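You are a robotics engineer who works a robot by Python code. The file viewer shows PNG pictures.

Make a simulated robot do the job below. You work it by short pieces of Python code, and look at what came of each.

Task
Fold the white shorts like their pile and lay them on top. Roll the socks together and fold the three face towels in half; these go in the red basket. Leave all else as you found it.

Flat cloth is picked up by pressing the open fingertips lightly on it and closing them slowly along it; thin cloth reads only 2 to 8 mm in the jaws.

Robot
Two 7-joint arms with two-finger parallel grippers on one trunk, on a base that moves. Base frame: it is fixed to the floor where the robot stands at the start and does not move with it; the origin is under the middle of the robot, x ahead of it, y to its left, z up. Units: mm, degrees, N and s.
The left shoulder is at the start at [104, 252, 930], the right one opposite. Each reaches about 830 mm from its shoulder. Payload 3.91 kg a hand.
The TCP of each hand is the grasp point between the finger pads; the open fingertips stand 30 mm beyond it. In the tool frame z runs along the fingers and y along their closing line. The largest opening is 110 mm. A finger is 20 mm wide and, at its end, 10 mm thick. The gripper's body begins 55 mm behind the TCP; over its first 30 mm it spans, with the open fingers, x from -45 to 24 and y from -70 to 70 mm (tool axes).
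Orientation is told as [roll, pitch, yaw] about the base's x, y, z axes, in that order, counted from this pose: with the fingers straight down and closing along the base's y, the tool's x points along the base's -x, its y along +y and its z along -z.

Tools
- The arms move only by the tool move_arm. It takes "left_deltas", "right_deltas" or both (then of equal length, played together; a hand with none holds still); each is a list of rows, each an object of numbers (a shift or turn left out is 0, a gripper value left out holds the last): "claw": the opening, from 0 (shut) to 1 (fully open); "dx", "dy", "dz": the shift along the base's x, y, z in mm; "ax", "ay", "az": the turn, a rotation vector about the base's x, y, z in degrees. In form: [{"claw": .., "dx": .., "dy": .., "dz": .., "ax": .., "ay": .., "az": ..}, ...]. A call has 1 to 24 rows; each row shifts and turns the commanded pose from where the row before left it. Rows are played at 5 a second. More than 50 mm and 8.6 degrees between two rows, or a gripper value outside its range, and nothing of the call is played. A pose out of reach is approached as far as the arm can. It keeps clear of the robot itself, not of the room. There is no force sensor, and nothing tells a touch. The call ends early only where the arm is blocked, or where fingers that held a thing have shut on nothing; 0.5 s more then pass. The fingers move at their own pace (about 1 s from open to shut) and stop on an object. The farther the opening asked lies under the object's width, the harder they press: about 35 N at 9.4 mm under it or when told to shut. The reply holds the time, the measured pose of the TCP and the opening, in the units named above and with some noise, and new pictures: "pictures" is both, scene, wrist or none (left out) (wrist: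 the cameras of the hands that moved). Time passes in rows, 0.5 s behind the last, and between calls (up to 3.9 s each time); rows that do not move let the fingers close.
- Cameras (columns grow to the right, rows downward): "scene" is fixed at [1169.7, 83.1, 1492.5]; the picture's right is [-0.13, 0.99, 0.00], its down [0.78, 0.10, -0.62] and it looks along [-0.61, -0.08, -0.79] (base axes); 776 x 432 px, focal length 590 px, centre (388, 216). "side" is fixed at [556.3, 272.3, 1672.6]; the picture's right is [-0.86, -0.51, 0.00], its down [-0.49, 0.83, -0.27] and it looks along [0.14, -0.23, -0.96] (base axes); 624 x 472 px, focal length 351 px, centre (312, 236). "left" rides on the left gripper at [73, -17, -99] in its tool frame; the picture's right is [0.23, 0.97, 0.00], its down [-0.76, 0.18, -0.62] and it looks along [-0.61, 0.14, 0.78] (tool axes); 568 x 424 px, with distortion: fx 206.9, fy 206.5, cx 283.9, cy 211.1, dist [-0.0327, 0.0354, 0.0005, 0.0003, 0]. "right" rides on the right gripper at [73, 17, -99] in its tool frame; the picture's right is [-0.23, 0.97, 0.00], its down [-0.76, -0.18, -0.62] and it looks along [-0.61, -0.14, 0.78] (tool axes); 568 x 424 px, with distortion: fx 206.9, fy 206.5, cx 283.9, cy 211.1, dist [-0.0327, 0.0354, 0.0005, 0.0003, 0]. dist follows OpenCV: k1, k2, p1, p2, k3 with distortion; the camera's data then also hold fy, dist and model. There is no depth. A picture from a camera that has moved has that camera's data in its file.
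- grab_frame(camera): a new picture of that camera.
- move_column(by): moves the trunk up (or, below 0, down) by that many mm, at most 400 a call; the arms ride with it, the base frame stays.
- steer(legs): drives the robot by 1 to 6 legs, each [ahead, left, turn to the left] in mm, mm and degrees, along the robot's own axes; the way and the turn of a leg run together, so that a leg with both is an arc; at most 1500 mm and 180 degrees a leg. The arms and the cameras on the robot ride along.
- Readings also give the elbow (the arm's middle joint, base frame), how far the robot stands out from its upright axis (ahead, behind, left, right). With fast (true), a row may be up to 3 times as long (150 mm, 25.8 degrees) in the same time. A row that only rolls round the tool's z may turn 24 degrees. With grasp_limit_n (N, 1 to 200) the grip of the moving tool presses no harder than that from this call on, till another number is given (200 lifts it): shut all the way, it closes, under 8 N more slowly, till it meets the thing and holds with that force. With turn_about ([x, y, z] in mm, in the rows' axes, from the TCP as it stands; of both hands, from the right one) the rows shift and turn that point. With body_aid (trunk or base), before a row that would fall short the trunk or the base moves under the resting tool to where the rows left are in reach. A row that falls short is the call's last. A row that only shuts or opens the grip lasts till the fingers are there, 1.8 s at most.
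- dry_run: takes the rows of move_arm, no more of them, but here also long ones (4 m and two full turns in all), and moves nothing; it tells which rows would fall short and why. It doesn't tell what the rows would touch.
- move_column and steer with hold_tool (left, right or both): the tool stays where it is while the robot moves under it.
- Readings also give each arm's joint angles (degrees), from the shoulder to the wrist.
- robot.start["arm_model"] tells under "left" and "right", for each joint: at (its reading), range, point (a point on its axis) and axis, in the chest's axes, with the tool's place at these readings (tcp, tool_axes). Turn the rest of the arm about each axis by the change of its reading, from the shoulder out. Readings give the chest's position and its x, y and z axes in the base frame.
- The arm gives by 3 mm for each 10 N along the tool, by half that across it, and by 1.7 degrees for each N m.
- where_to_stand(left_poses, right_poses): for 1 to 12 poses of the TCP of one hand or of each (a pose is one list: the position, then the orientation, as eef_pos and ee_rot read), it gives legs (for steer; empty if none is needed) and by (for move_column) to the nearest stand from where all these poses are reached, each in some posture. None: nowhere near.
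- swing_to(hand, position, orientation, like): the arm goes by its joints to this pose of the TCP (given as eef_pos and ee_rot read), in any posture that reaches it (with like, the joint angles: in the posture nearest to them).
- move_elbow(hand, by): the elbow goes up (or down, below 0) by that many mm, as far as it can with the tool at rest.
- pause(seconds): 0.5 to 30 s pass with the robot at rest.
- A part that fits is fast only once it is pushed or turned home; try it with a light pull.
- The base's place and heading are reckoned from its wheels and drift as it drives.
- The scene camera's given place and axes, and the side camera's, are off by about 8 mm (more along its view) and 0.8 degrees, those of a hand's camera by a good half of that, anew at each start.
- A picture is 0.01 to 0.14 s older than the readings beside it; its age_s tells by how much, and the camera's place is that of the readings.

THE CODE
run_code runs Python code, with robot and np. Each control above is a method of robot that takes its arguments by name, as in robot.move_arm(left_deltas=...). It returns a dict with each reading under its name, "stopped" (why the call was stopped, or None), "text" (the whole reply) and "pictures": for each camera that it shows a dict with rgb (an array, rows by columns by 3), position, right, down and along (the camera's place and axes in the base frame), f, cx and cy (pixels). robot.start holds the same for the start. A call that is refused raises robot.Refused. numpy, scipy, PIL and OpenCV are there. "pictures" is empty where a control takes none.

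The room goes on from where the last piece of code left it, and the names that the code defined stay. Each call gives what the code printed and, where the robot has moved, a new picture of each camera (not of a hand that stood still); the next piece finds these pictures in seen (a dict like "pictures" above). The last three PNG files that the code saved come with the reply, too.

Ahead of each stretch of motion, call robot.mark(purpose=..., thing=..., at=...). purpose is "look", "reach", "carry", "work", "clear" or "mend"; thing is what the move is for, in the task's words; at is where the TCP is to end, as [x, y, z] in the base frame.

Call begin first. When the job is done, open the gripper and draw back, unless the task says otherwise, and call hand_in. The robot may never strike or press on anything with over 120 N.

Request:
begin()

```text
The code runs in /workdir/runs/start0.
time: 0.0
left_eef_pos: [410.4, 134.8, 852.6]
left_ee_rot: [0.2, 0.5, -0.1]
left_width: 110.0
left_joint angles: [142.6, 38.7, -82.2, 125.2, 108.1, -97.2, 88.2]
left_elbow: [374.1, 437.1, 996.0]
right_eef_pos: [413.3, -251.5, 935.8]
right_ee_rot: [0.1, -0.5, -0.2]
right_width: 110.0
right_joint angles: [158.0, 57.2, -85.1, 121.7, 118.6, -105.2, 69.3]
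right_elbow: [282.9, -516.0, 1030.1]
trunk travel left (down, up): [-190.0, 324.0]
robot x, y, heading: [1.6, 3.8, -0.1]
stands out: [470.0, 320.0, 500.0, 580.0]
chest position: [88.7, 0.2, 942.5]
chest axes: [[0.771, 0.0, -0.6369], [0.0, 1.0, 0.0], [0.6369, 0.0, 0.771]]
at 0 s; pictures: scene, right, left, side
```

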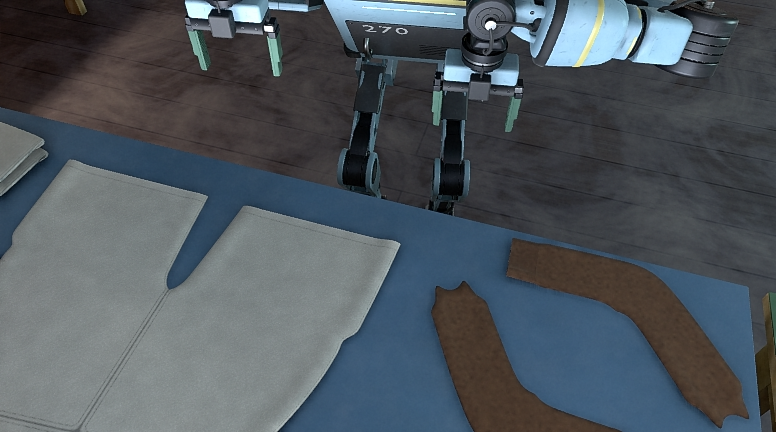

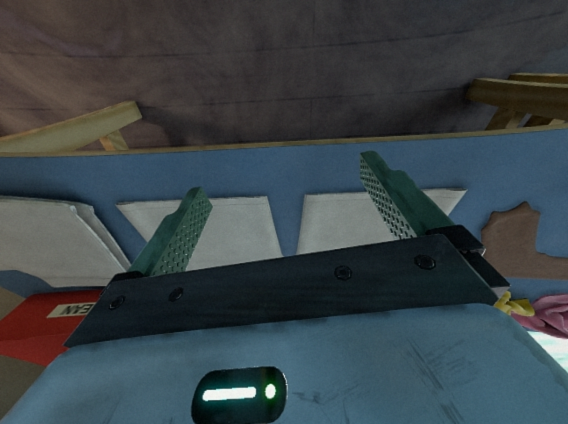

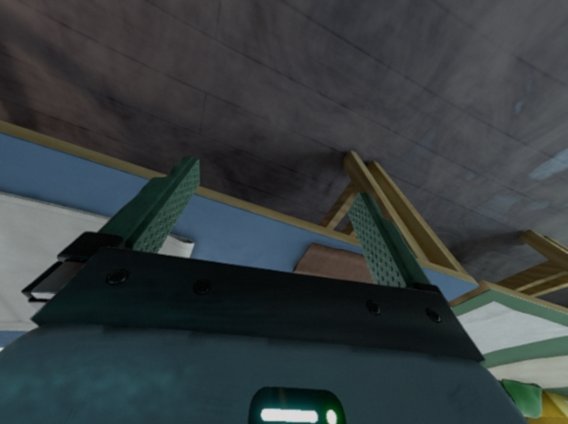

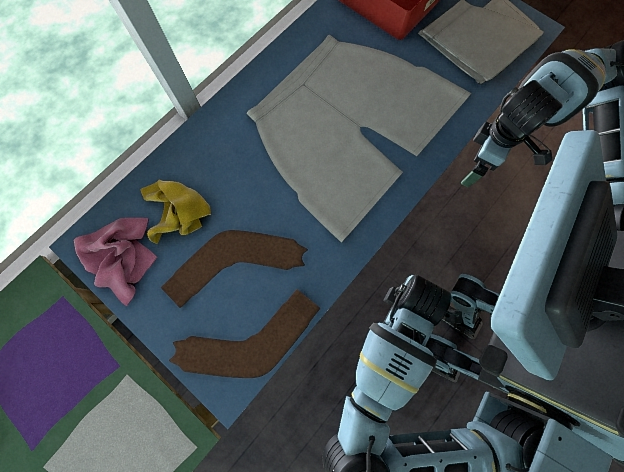

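```python
from PIL import Image
import cv2, json
st=robot.start
print([k for k in st.keys()])
for k,v in st['pictures'].items():
    print(k,{a:(b if a!='rgb' else b.shape) for a,b in v.items()})
def save(rgb,name,scale=2,crop=None):
    im=Image.fromarray(rgb)
    if crop: im=im.crop(crop)
    im=im.resize((int(im.width*scale),int(im.height*scale)),Image.LANCZOS)
    im.save(name)
save(st['pictures']['side']['rgb'],'side.png',2.5)
save(st['pictures']['scene']['rgb'],'scene.png',2)
save(st['pictures']['right']['rgb'],'right.png',2.5)
print(st['arm_model'])
print(st['text'])
```

```text
['stopped', 'text', 'time', 'left_eef_pos', 'left_ee_rot', 'left_width', 'left_joint angles', 'left_elbow', 'right_eef_pos', 'right_ee_rot', 'right_width', 'right_joint angles', 'right_elbow', 'trunk travel left (down, up)', 'robot x, y, heading', 'stands out', 'chest position', 'chest axes', 'pictures', 'arm_model']
scene {'position': array([1169.7,   83.1, 1492.5]), 'right': array([-0.1259,  0.992 ,  0.    ]), 'down': array([ 0.7792,  0.0989, -0.619 ]), 'along': array([-0.614 , -0.0779, -0.7854]), 'f': 589.5, 'cx': 388.0, 'cy': 216.0, 'age_s': 0.027, 'rgb': (432, 776, 3)}
right {'position': array([ 338.9, -234.5, 1033.9]), 'right': array([0.2309, 0.9729, 0.0042]), 'down': array([ 0.7561, -0.182 ,  0.6286]), 'along': array([ 0.6124, -0.142 , -0.7777]), 'f': 206.9, 'cx': 283.9, 'cy': 211.1, 'fy': 206.5, 'dist': array([-0.0327,  0.0354,  0.0005,  0.0003,  0.    ]), 'model': 'radial', 'age_s': 0.049, 'rgb': (424, 568, 3)}
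left {'position': array([339.3, 118.2, 952.6]), 'right': array([-0.2245,  0.9744,  0.007 ]), 'down': array([0.7685, 0.1727, 0.6161]), 'along': array([ 0.5991,  0.1437, -0.7877]), 'f': 206.9, 'cx': 283.9, 'cy': 211.1, 'fy': 206.5, 'dist': array([-0.0327,  0.0354,  0.0005,  0.0003,  0.    ]), 'model': 'radial', 'age_s': 0.045, 'rgb': (424, 568, 3)}
side {'position': array([ 556.3,  272.3, 1672.6]), 'right': array([-0.8598, -0.5106,  0.    ]), 'down': array([-0.4918,  0.8282, -0.2689]), 'along': array([ 0.1373, -0.2312, -0.9632]), 'f': 351.3, 'cx': 312.0, 'cy': 236.0, 'age_s': 0.038, 'rgb': (472, 624, 3)}
{'left': {'at': [142.58, 38.71, -82.19, 125.21, 108.12, -97.2, 88.19], 'range': [[-66.0, 170.0], [-23.0, 147.0], [-147.0, 147.0], [2.0, 144.0], [-164.0, 164.0], [-115.0, 115.0], [-172.0, 172.0]], 'point': [[20.0, 182.0, 0.0], [20.0, 252.0, 0.0], [67.3, 314.4, 61.9], [185.9, 436.9, 223.5], [196.9, 341.4, 259.6], [185.6, 134.1, 283.1], [220.3, 134.3, 240.4]], 'axis': [[0.0, -1.0, 0.0], [-0.7941, 0.0, 0.6077], [-0.4742, -0.6254, -0.6197], [0.8384, -0.106, -0.5346], [0.0538, 0.9922, -0.1123], [-0.7762, -0.0291, -0.6298], [-0.63, -0.0043, 0.7766]], 'slides': [False, False, False, False, False, False, False], 'tcp': [305.3, 134.9, 135.5], 'tool_axes': [[-0.7766, 0.0025, -0.63], [-0.0008, 1.0, 0.005], [0.63, 0.0043, -0.7766]]}, 'right': {'at': [157.97, 57.23, -85.14, 121.74, 118.58, -105.19, 69.3], 'range': [[-66.0, 170.0], [-23.0, 147.0], [-147.0, 147.0], [2.0, 144.0], [-164.0, 164.0], [-115.0, 115.0], [-172.0, 172.0]], 'point': [[20.0, -182.0, 0.0], [20.0, -252.0, 0.0], [40.3, -335.9, 50.1], [94.6, -515.6, 191.2], [112.7, -440.0, 258.4], [132.3, -251.8, 346.9], [167.7, -251.7, 304.8]], 'axis': [[0.0, -1.0, 0.0], [0.927, 0.0, -0.3751], [0.203, -0.8408, 0.5018], [-0.9504, -0.0459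, 0.3077], [0.0936, 0.901, 0.4236], [0.7152, -0.3568, 0.601], [0.6439, 0.0019, -0.7651]], 'slides': [False, False, False, False, False, False, False], 'tcp': [254.6, -251.4, 201.6], 'tool_axes': [[-0.7651, 0.0035, -0.6439], [0.0014, 1.0, 0.0037], [0.6439, 0.0019, -0.7651]]}}
time: 0.0
left_eef_pos: [410.4, 134.8, 852.6]
left_ee_rot: [0.2, 0.5, -0.1]
left_width: 110.0
left_joint angles: [142.6, 38.7, -82.2, 125.2, 108.1, -97.2, 88.2]
left_elbow: [374.1, 437.1, 996.0]
right_eef_pos: [413.3, -251.5, 935.8]
right_ee_rot: [0.1, -0.5, -0.2]
right_width: 110.0
right_joint angles: [158.0, 57.2, -85.1, 121.7, 118.6, -105.2, 69.3]
right_elbow: [282.9, -516.0, 1030.1]
trunk travel left (down, up): [-190.0, 324.0]
robot x, y, heading: [1.6, 3.8, -0.1]
stands out: [470.0, 320.0, 500.0, 580.0]
chest position: [88.7, 0.2, 942.5]
chest axes: [[0.771, 0.0, -0.6369], [0.0, 1.0, 0.0], [0.6369, 0.0, 0.771]]
at 0 s; pictures: side.png, scene.png, right.png
```

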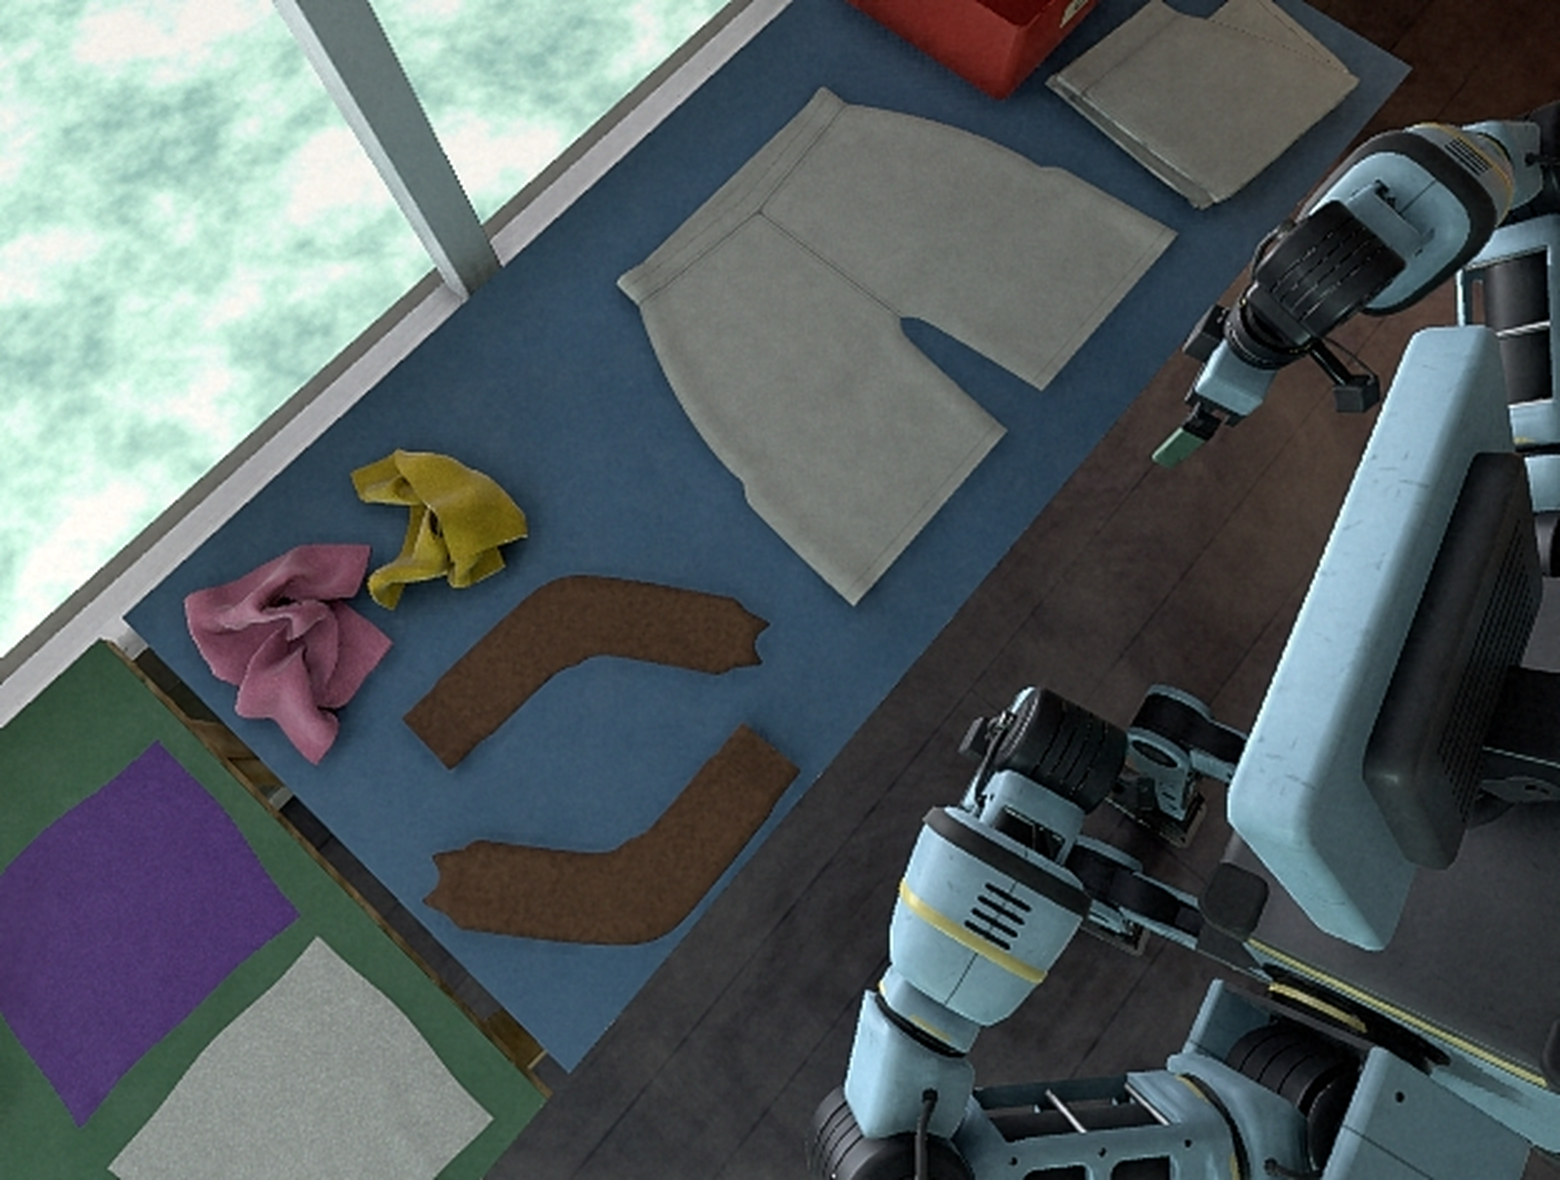

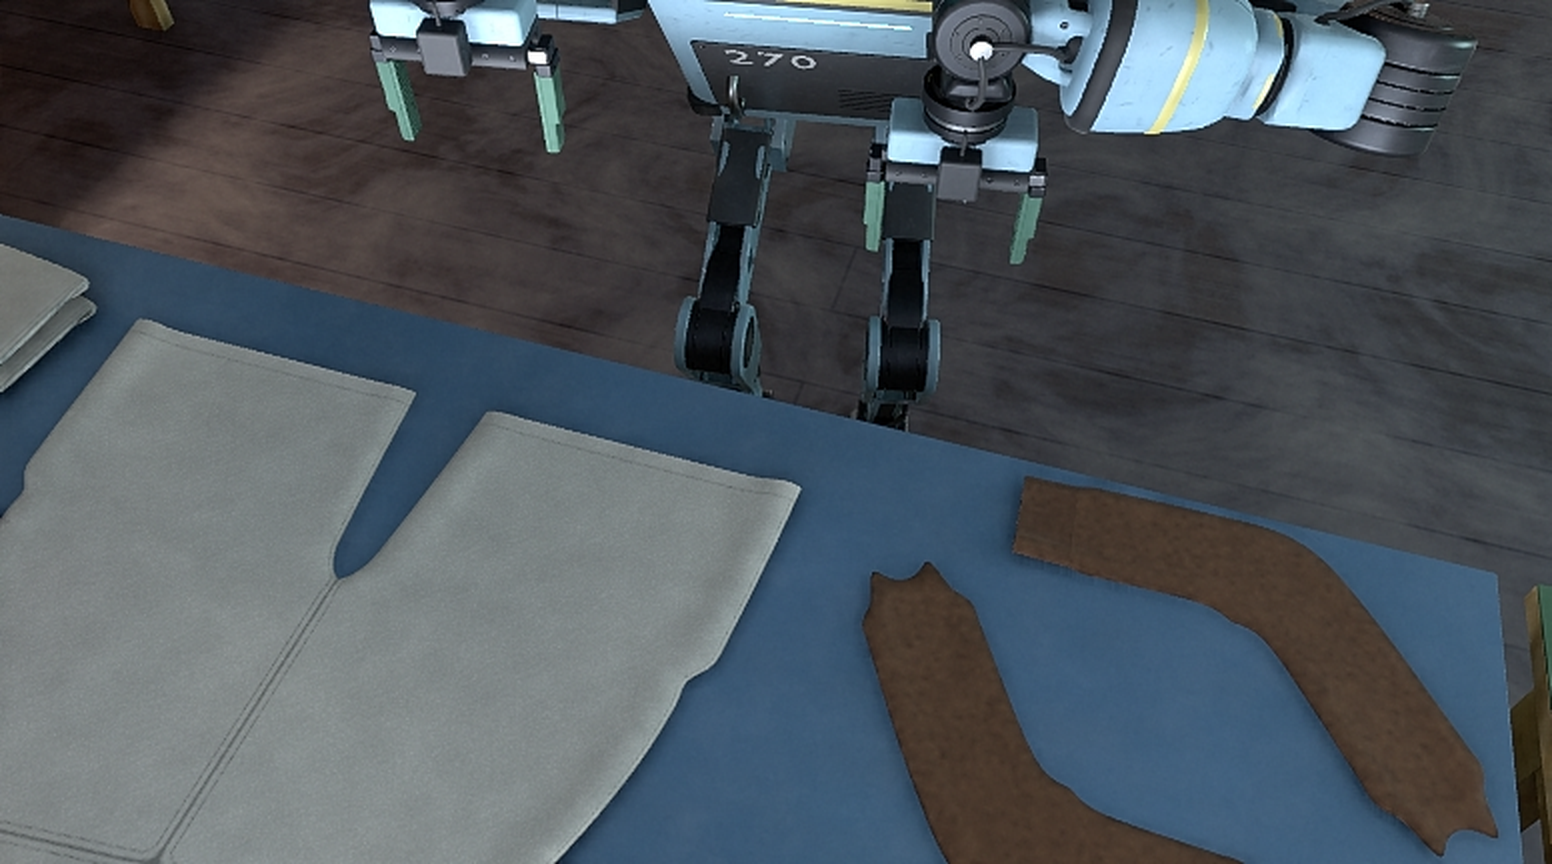

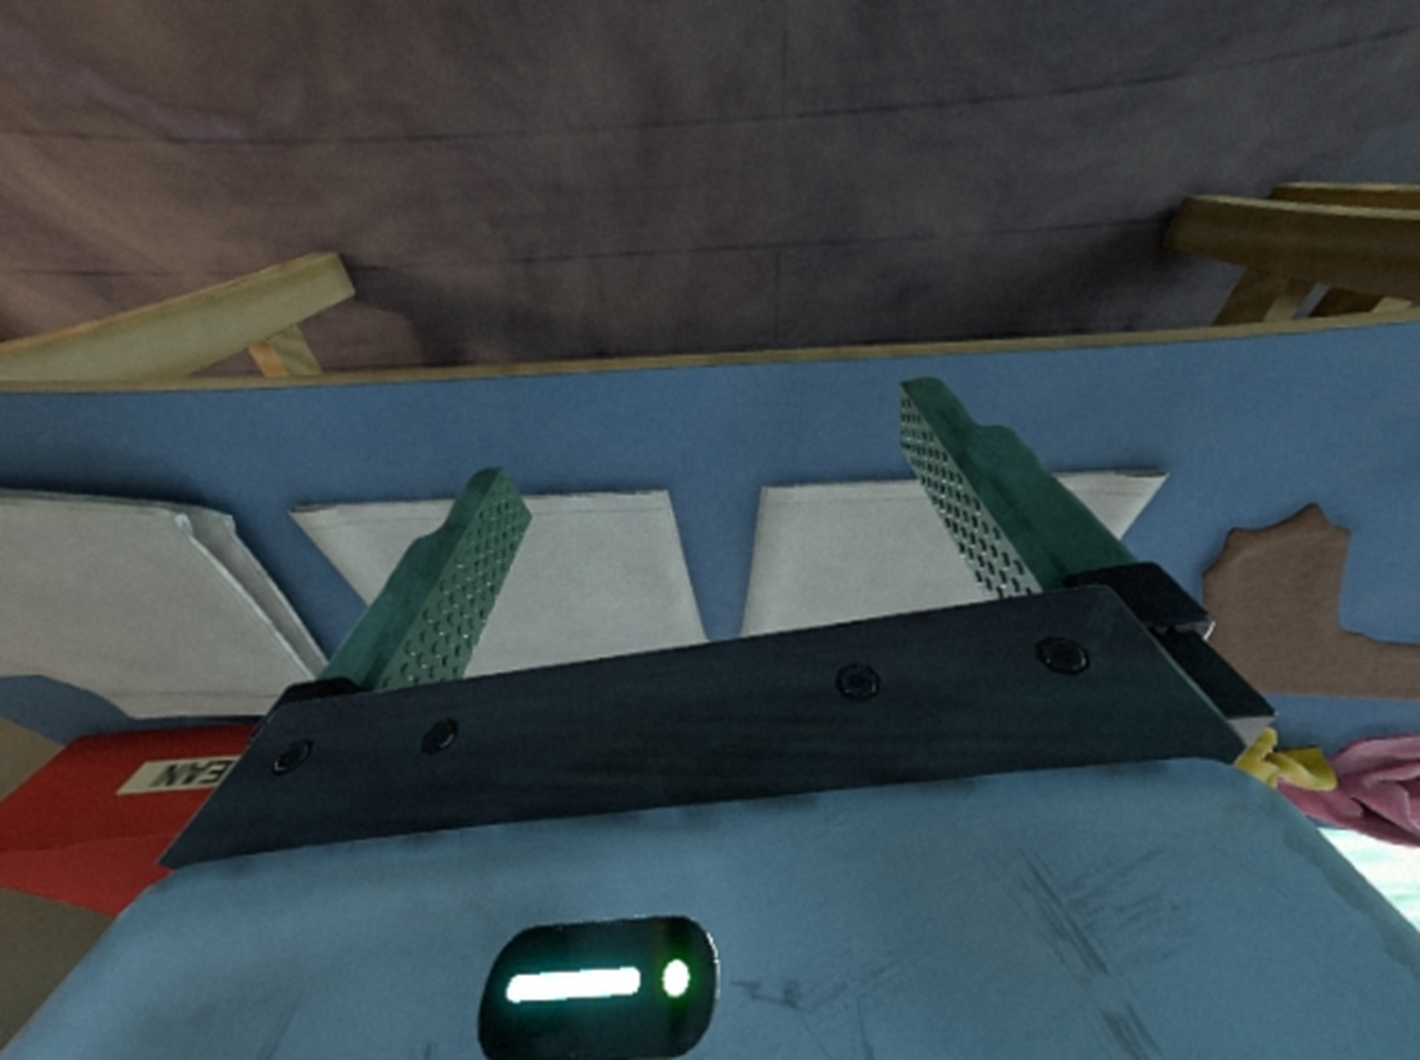

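```python
def ray(c,u,v):
    if 'dist' in c and c['dist'] is not None:
        K=np.array([[c['f'],0,c['cx']],[0,c.get('fy',c['f']),c['cy']],[0,0,1]])
        p=cv2.undistortPoints(np.array([[[u,v]]],float),K,np.array(c['dist'],float))[0,0]
        x,y=p
    else:
        x=(u-c['cx'])/c['f']; y=(v-c['cy'])/c['f']
    d=np.array(c['along'])+x*np.array(c['right'])+y*np.array(c['down'])
    return np.array(c['position'],float),d/np.linalg.norm(d)
def onz(c,u,v,z):
    o,d=ray(c,u,v); return o+d*(z-o[2])/d[2]
def tri(obs):
    A=np.zeros((3,3));b=np.zeros(3);rs=[]
    for c,u,v in obs:
        o,d=ray(c,u,v);M=np.eye(3)-np.outer(d,d);A+=M;b+=M@o;rs.append((o,M))
    p=np.linalg.solve(A,b)
    return p,[float(np.linalg.norm(M@(p-o))) for o,M in rs]
def proj(c,P):
    P=np.asarray(P,float);d=P-np.array(c['position'])
    z=d@np.array(c['along']);x=d@np.array(c['right'])/z;y=d@np.array(c['down'])/z
    if 'dist' in c and c['dist'] is not None:
        k1,k2,p1,p2,k3=c['dist'];r2=x*x+y*y;f=1+k1*r2+k2*r2**2+k3*r2**3
        x,y=x*f+2*p1*x*y+p2*(r2+2*x*x),y*f+p1*(r2+2*y*y)+2*p2*x*y
    u=c['cx']+c['f']*x;v=c['cy']+c.get('fy',c['f'])*y
    return np.stack([np.where(z>0,u,-1e4),np.where(z>0,v,-1e4)],-1)
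P0=st['pictures']
sc,sd,R0,L0=P0['scene'],P0['side'],P0['right'],P0['left']
pts={'hemL_out':((801/2,487/2),(855/2.5,605/2.5),(1168/2.5,474/2.5)),
'hemL_in':((491/2,411/2),(1006/2.5,430/2.5),(763/2.5,487/2.5)),
'hemR_in':((416/2,392/2),(1043/2.5,390/2.5),(668/2.5,490/2.5)),
'hemR_out':((140/2,320/2),(1177/2.5,233/2.5),(290/2.5,510/2.5)),
'crotch':((340/2,577/2),(901/2.5,318/2.5),None),
'cuffA1':((1026/2,477/2),(799/2.5,771/2.5),None),
'cuffA2':((1013/2,552/2),(745/2.5,725/2.5),None),
'tablecorner':((1497/2,574/2),(570/2.5,1073/2.5),None),
'toeB':((928/2,562/2),(761/2.5,664/2.5),(1313/2.5,503/2.5)),
'seam':((160/2,857/2),(762/2.5,212/2.5),None)}
for k,(a,b,c) in pts.items():
    o=[(sc,a[0]-.5,a[1]-.5),(sd,b[0]-.5,b[1]-.5)]
    p,e=tri(o);s=f'{k} {p.round(0)} {np.round(e,1)}'
    if c:
        p,e=tri(o+[(R0,c[0]-.5,c[1]-.5)]);s+=f'   3cam {p.round(0)} {np.round(e,1)}'
    print(s)
```

```text
hemL_out [615.  24. 720.] [8.9 8.9]   3cam [613.  29. 725.] [ 8.5 11.5  8.9]
hemL_in [ 566. -250.  720.] [12.2 12.2]   3cam [ 563. -250.  716.] [10.4 14.3  4.9]
hemR_in [ 551. -321.  717.] [12. 12.]   3cam [ 550. -320.  714.] [ 9.9 14.3  4.9]
hemR_out [ 503. -596.  724.] [14.6 14.6]   3cam [ 498. -603.  716.] [14.9 15.1  2.8]
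crotch [ 743. -316.  724.] [11.5 11.5]
cuffA1 [576. 209. 710.] [5.2 5.2]
cuffA2 [652. 198. 712.] [6. 6.]
tablecorner [622. 575. 705.] [1.9 1.9]
toeB [671. 132. 715.] [6.2 6.2]   3cam [668. 136. 721.] [7.4 9.1 9.8]
seam [ 964. -354.  733.] [12.3 12.3]
at 0 s; pictures: none, as the robot has not moved
```

```python
from PIL import ImageDraw
def ortho(c,z,xr,yr,s=1.0,name=None,grid=100,rgb=None):
    # image up = +x, left = +y
    xs=np.arange(xr[1],xr[0],-1/s);ys=np.arange(yr[1],yr[0],-1/s)
    X,Y=np.meshgrid(xs,ys,indexing='ij')
    uv=proj(c,np.stack([X,Y,np.full_like(X,z)],-1)).astype(np.float32)
    im=cv2.remap(c['rgb'] if rgb is None else rgb,uv[...,0],uv[...,1],cv2.INTER_CUBIC)
    if name:
        I=Image.fromarray(im);d=ImageDraw.Draw(I,'RGBA')
        if grid:
            for x in range(int(np.ceil(xr[0]/grid)*grid),int(xr[1]),grid):
                r=(xr[1]-x)*s;d.line([(0,r),(I.width,r)],fill=(255,255,0,70));d.text((2,r),str(x),fill=(255,255,0,255))
            for y in range(int(np.ceil(yr[0]/grid)*grid),int(yr[1]),grid):
                cc=(yr[1]-y)*s;d.line([(cc,0),(cc,I.height)],fill=(255,255,0,70));d.text((cc+2,2),str(y),fill=(255,255,0,255))
        I.save(name)
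    return im
ortho(sd,712,(300,1400),(-1250,1250),0.75,'o_side.png')
ortho(sc,712,(300,1400),(-1250,1250),0.75,'o_scene.png')
save(L0['rgb'],'left.png',2.5)
```

```text
at 0 s; pictures: o_side.png, o_scene.png, left.png
```

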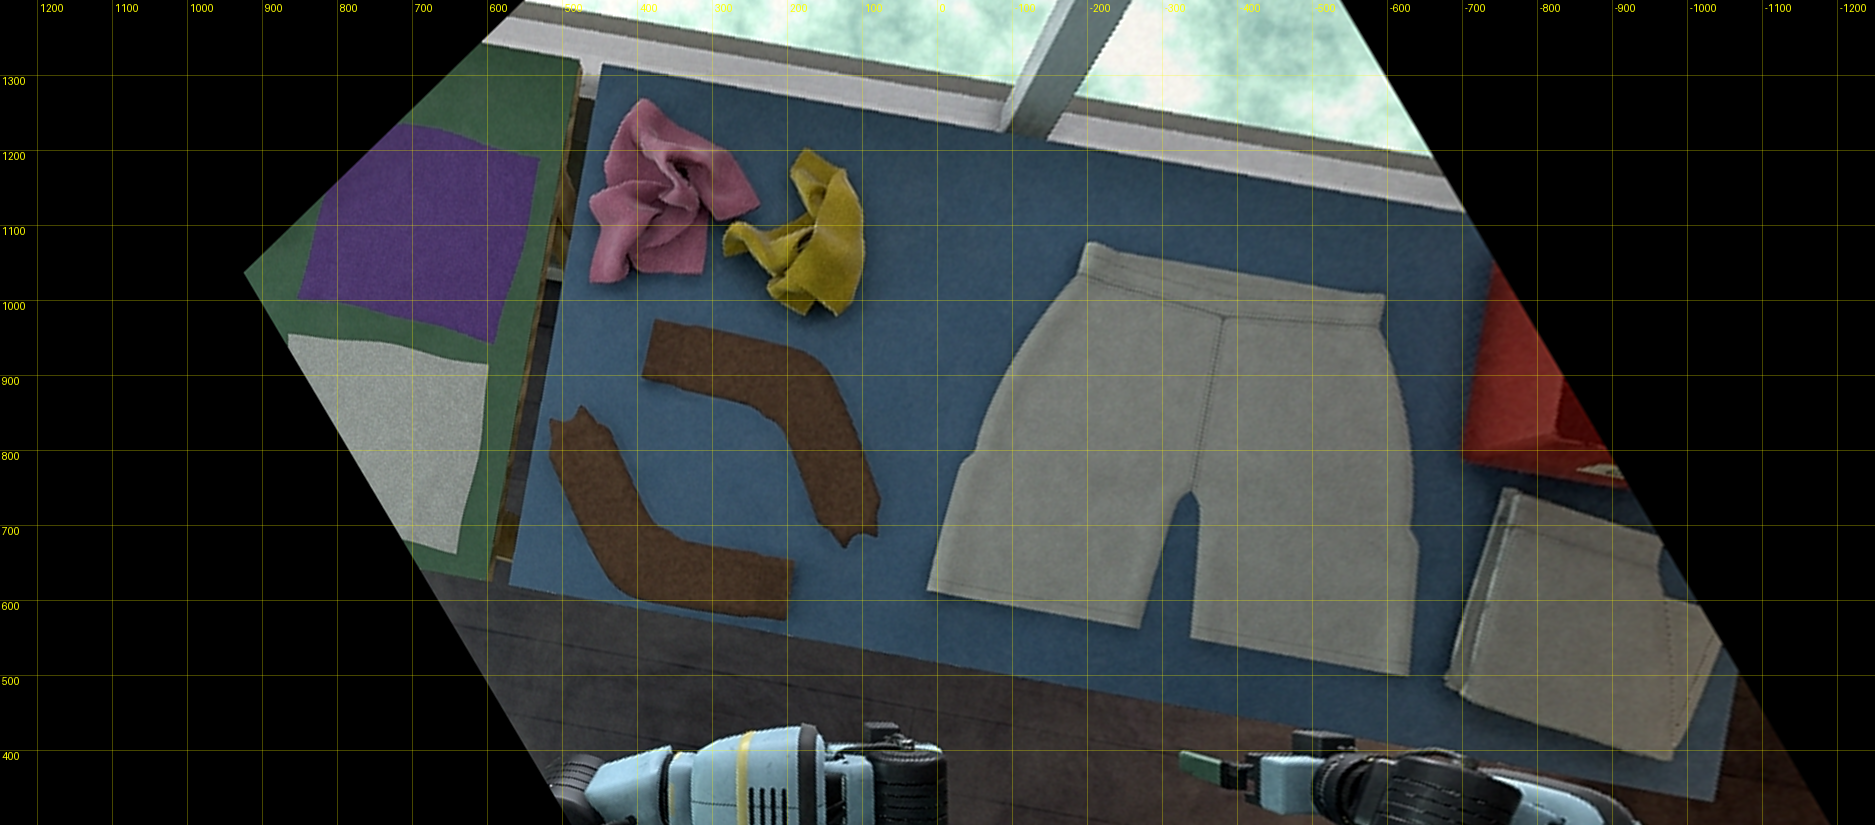

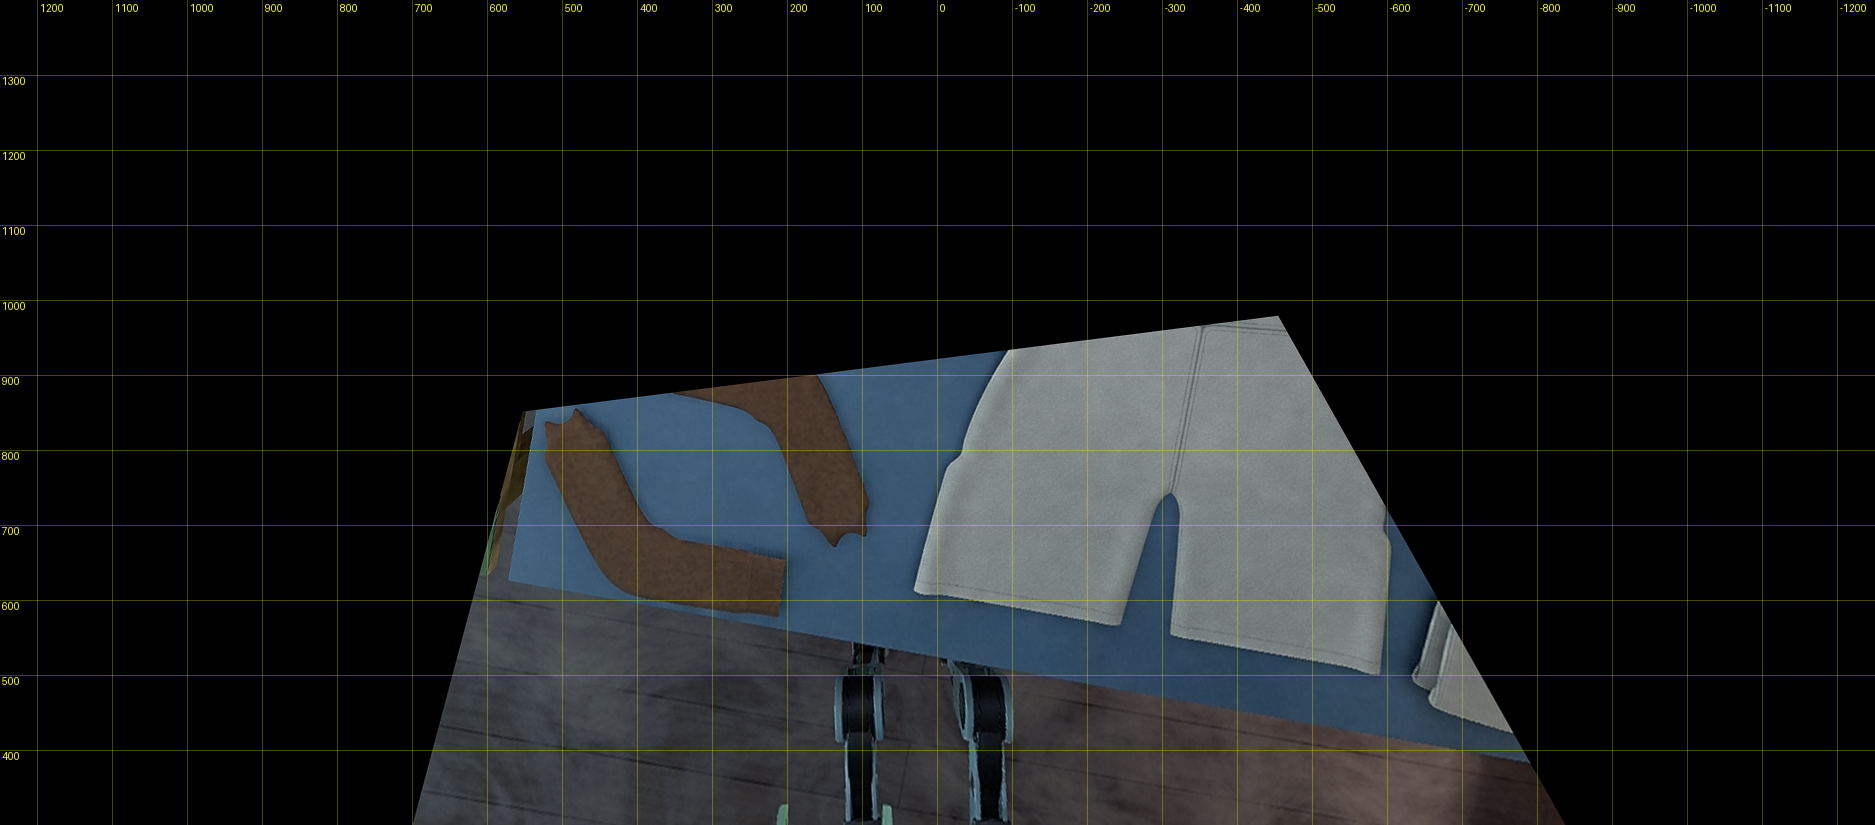

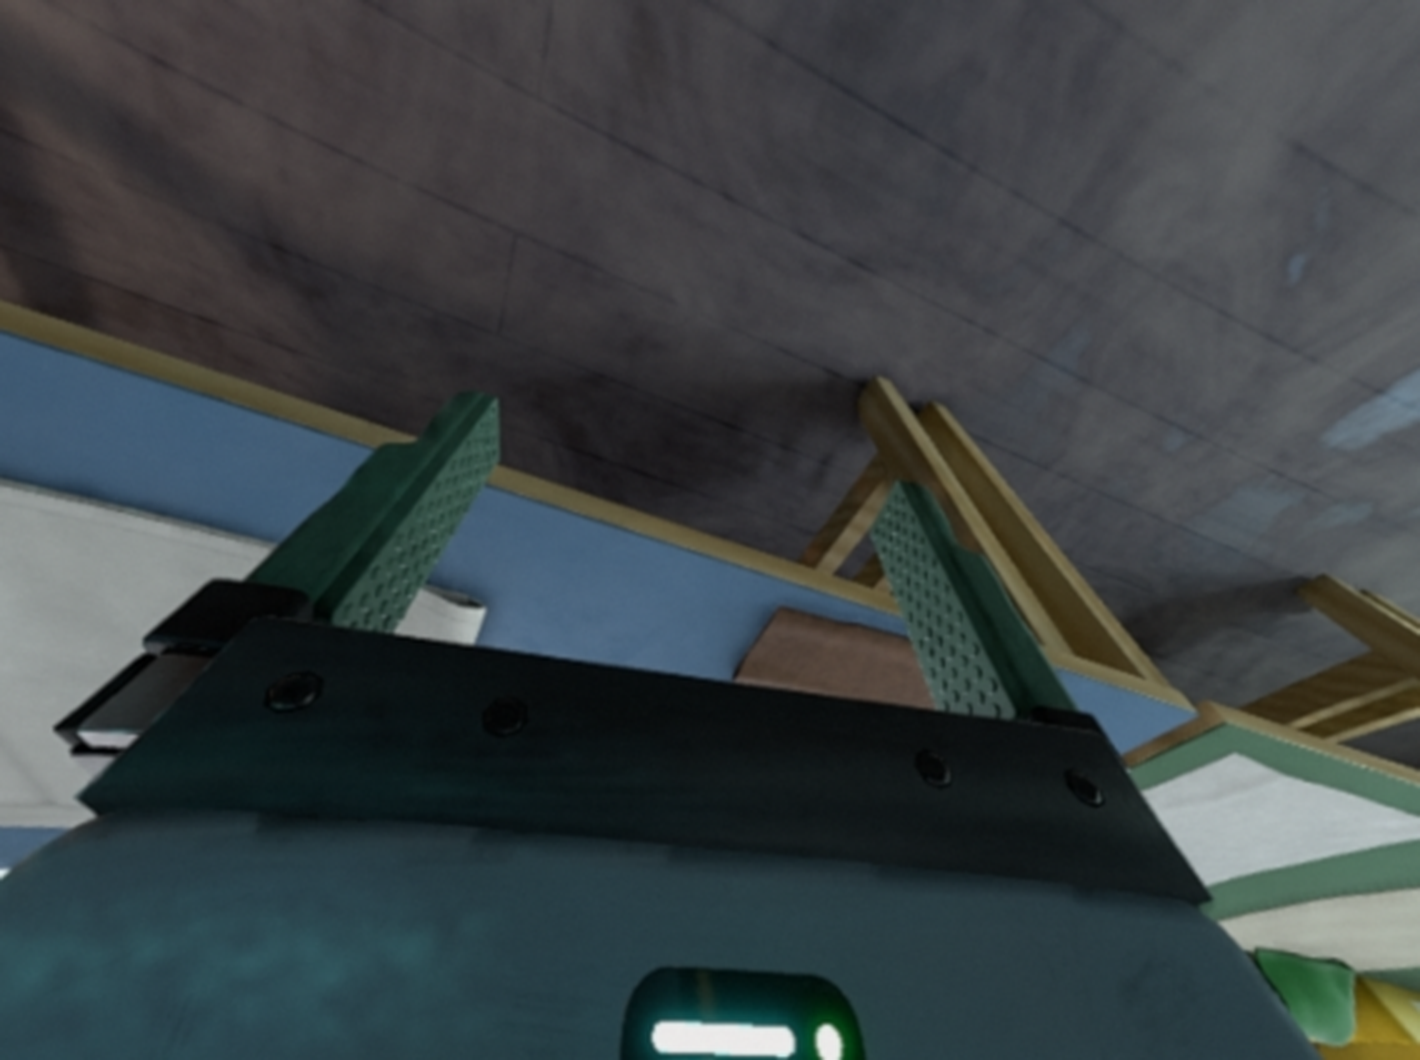

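```python
def avg(cam,n=6):
    fs=[robot.grab_frame(camera=cam) for i in range(n)]
    c=dict(fs[-1]['pictures'][cam]); c['rgb']=np.mean([f['pictures'][cam]['rgb'].astype(float) for f in fs],0).round().astype(np.uint8)
    return c
sd=avg('side');sc=avg('scene');R0=avg('right');L0=avg('left')
def enh(rgb,g=1.0):
    a=rgb.astype(float);lo,hi=np.percentile(a,0.5),np.percentile(a,99.8)
    return (np.clip((a-lo)/(hi-lo),0,1)**g*255).astype(np.uint8)
save(enh(sd['rgb'][0:110,400:580]),'a.png',8)
save(enh(R0['rgb'][170:380,0:200]),'b.png',6)
save(enh(sc['rgb'][100:220,0:120]),'c.png',8)
```

```text
at 0 s; pictures: a.png, b.png, c.png
```

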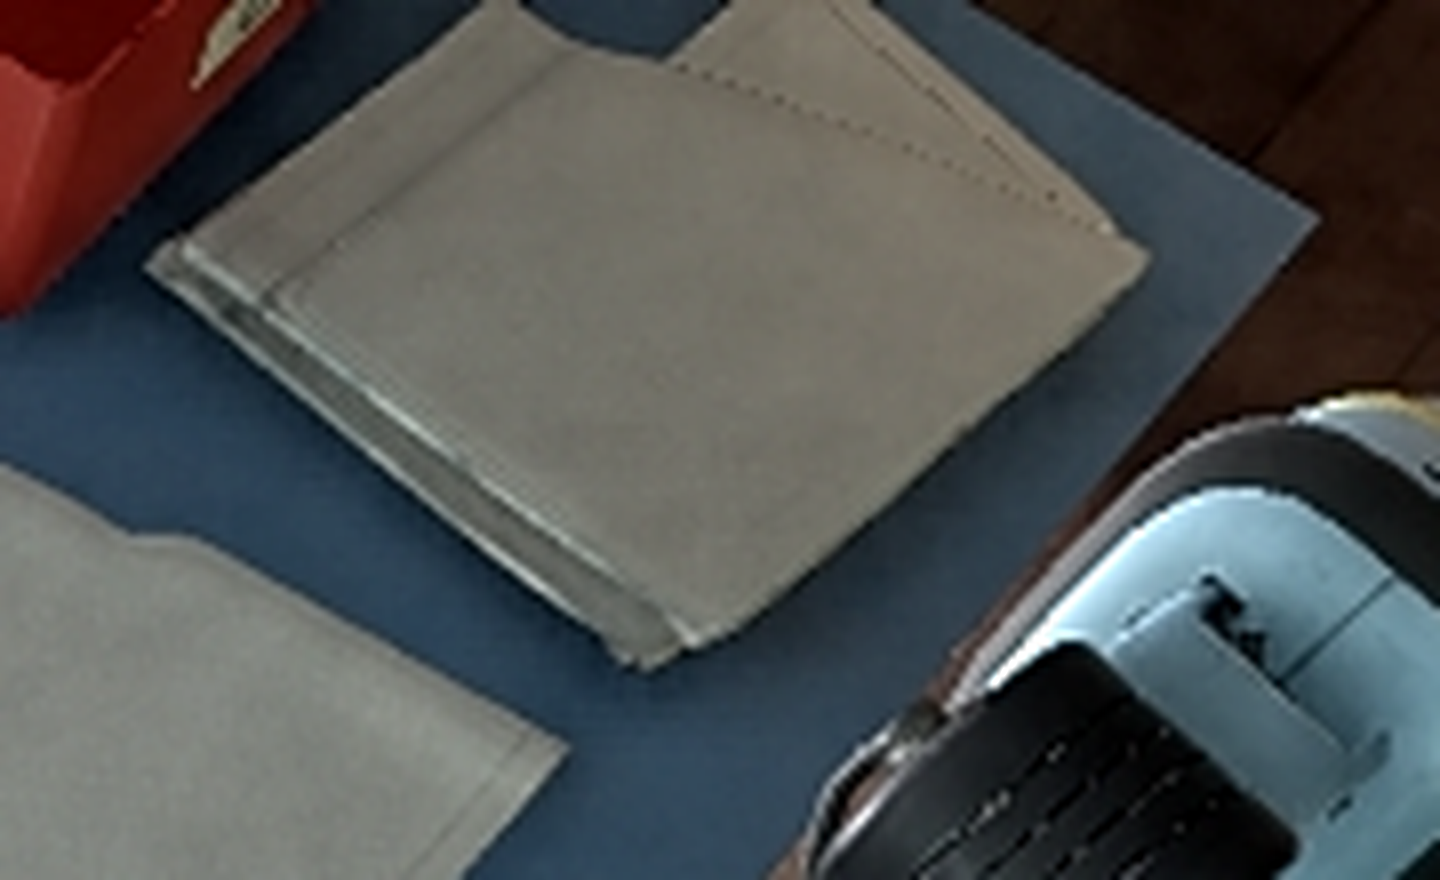

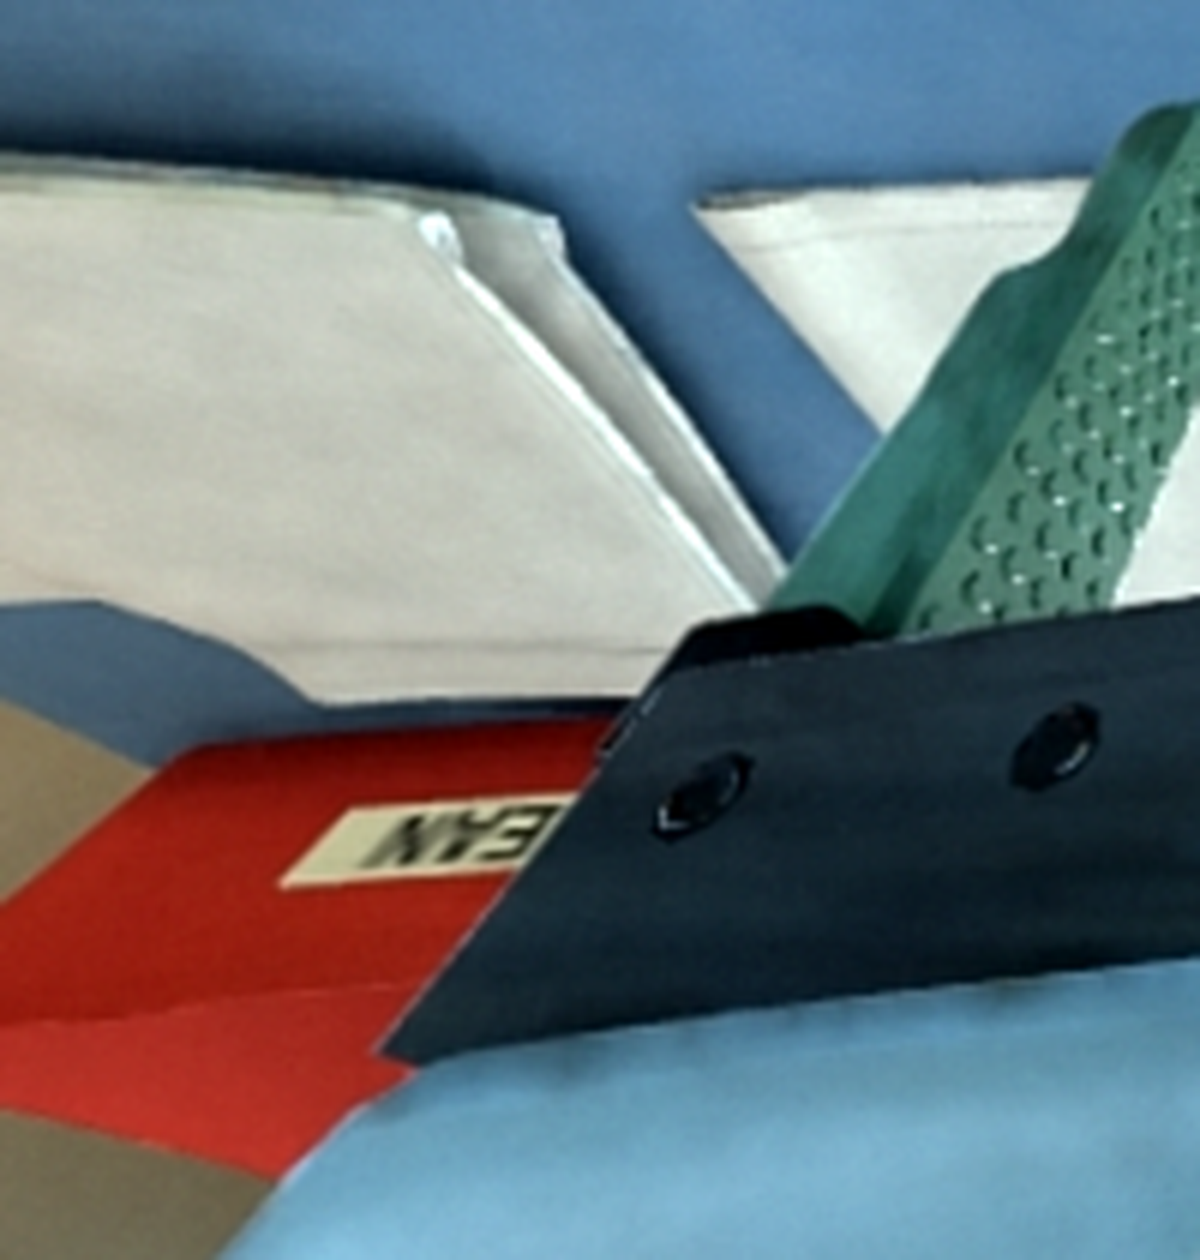

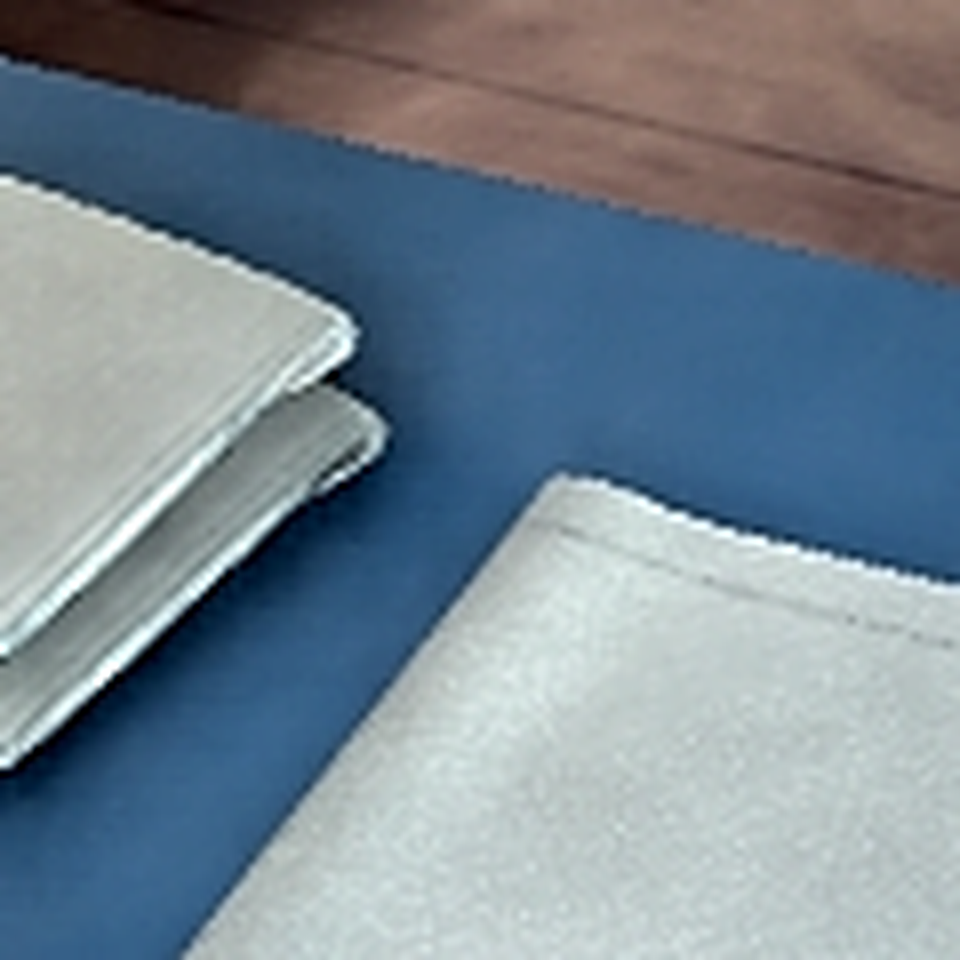

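```python
save(enh(sd['rgb'][120:472,320:624],0.7),'a.png',4)
save(enh(sc['rgb'][0:230,160:560],0.7),'b.png',4)
save(enh(L0['rgb'][220:424,400:568],0.8),'c.png',6)
print(robot.where_to_stand(left_poses=[[1060,-215,742,0,0,-10],[625,0,742,0,0,-10]],right_poses=[[625,-200,742,0,0,-10]]))
```

```text
{'stopped': None, 'text': 'legs: None\nby: None', 'legs': None, 'by': None, 'pictures': {}}
at 0 s; pictures: scene, side, a.png, b.png, c.png
```

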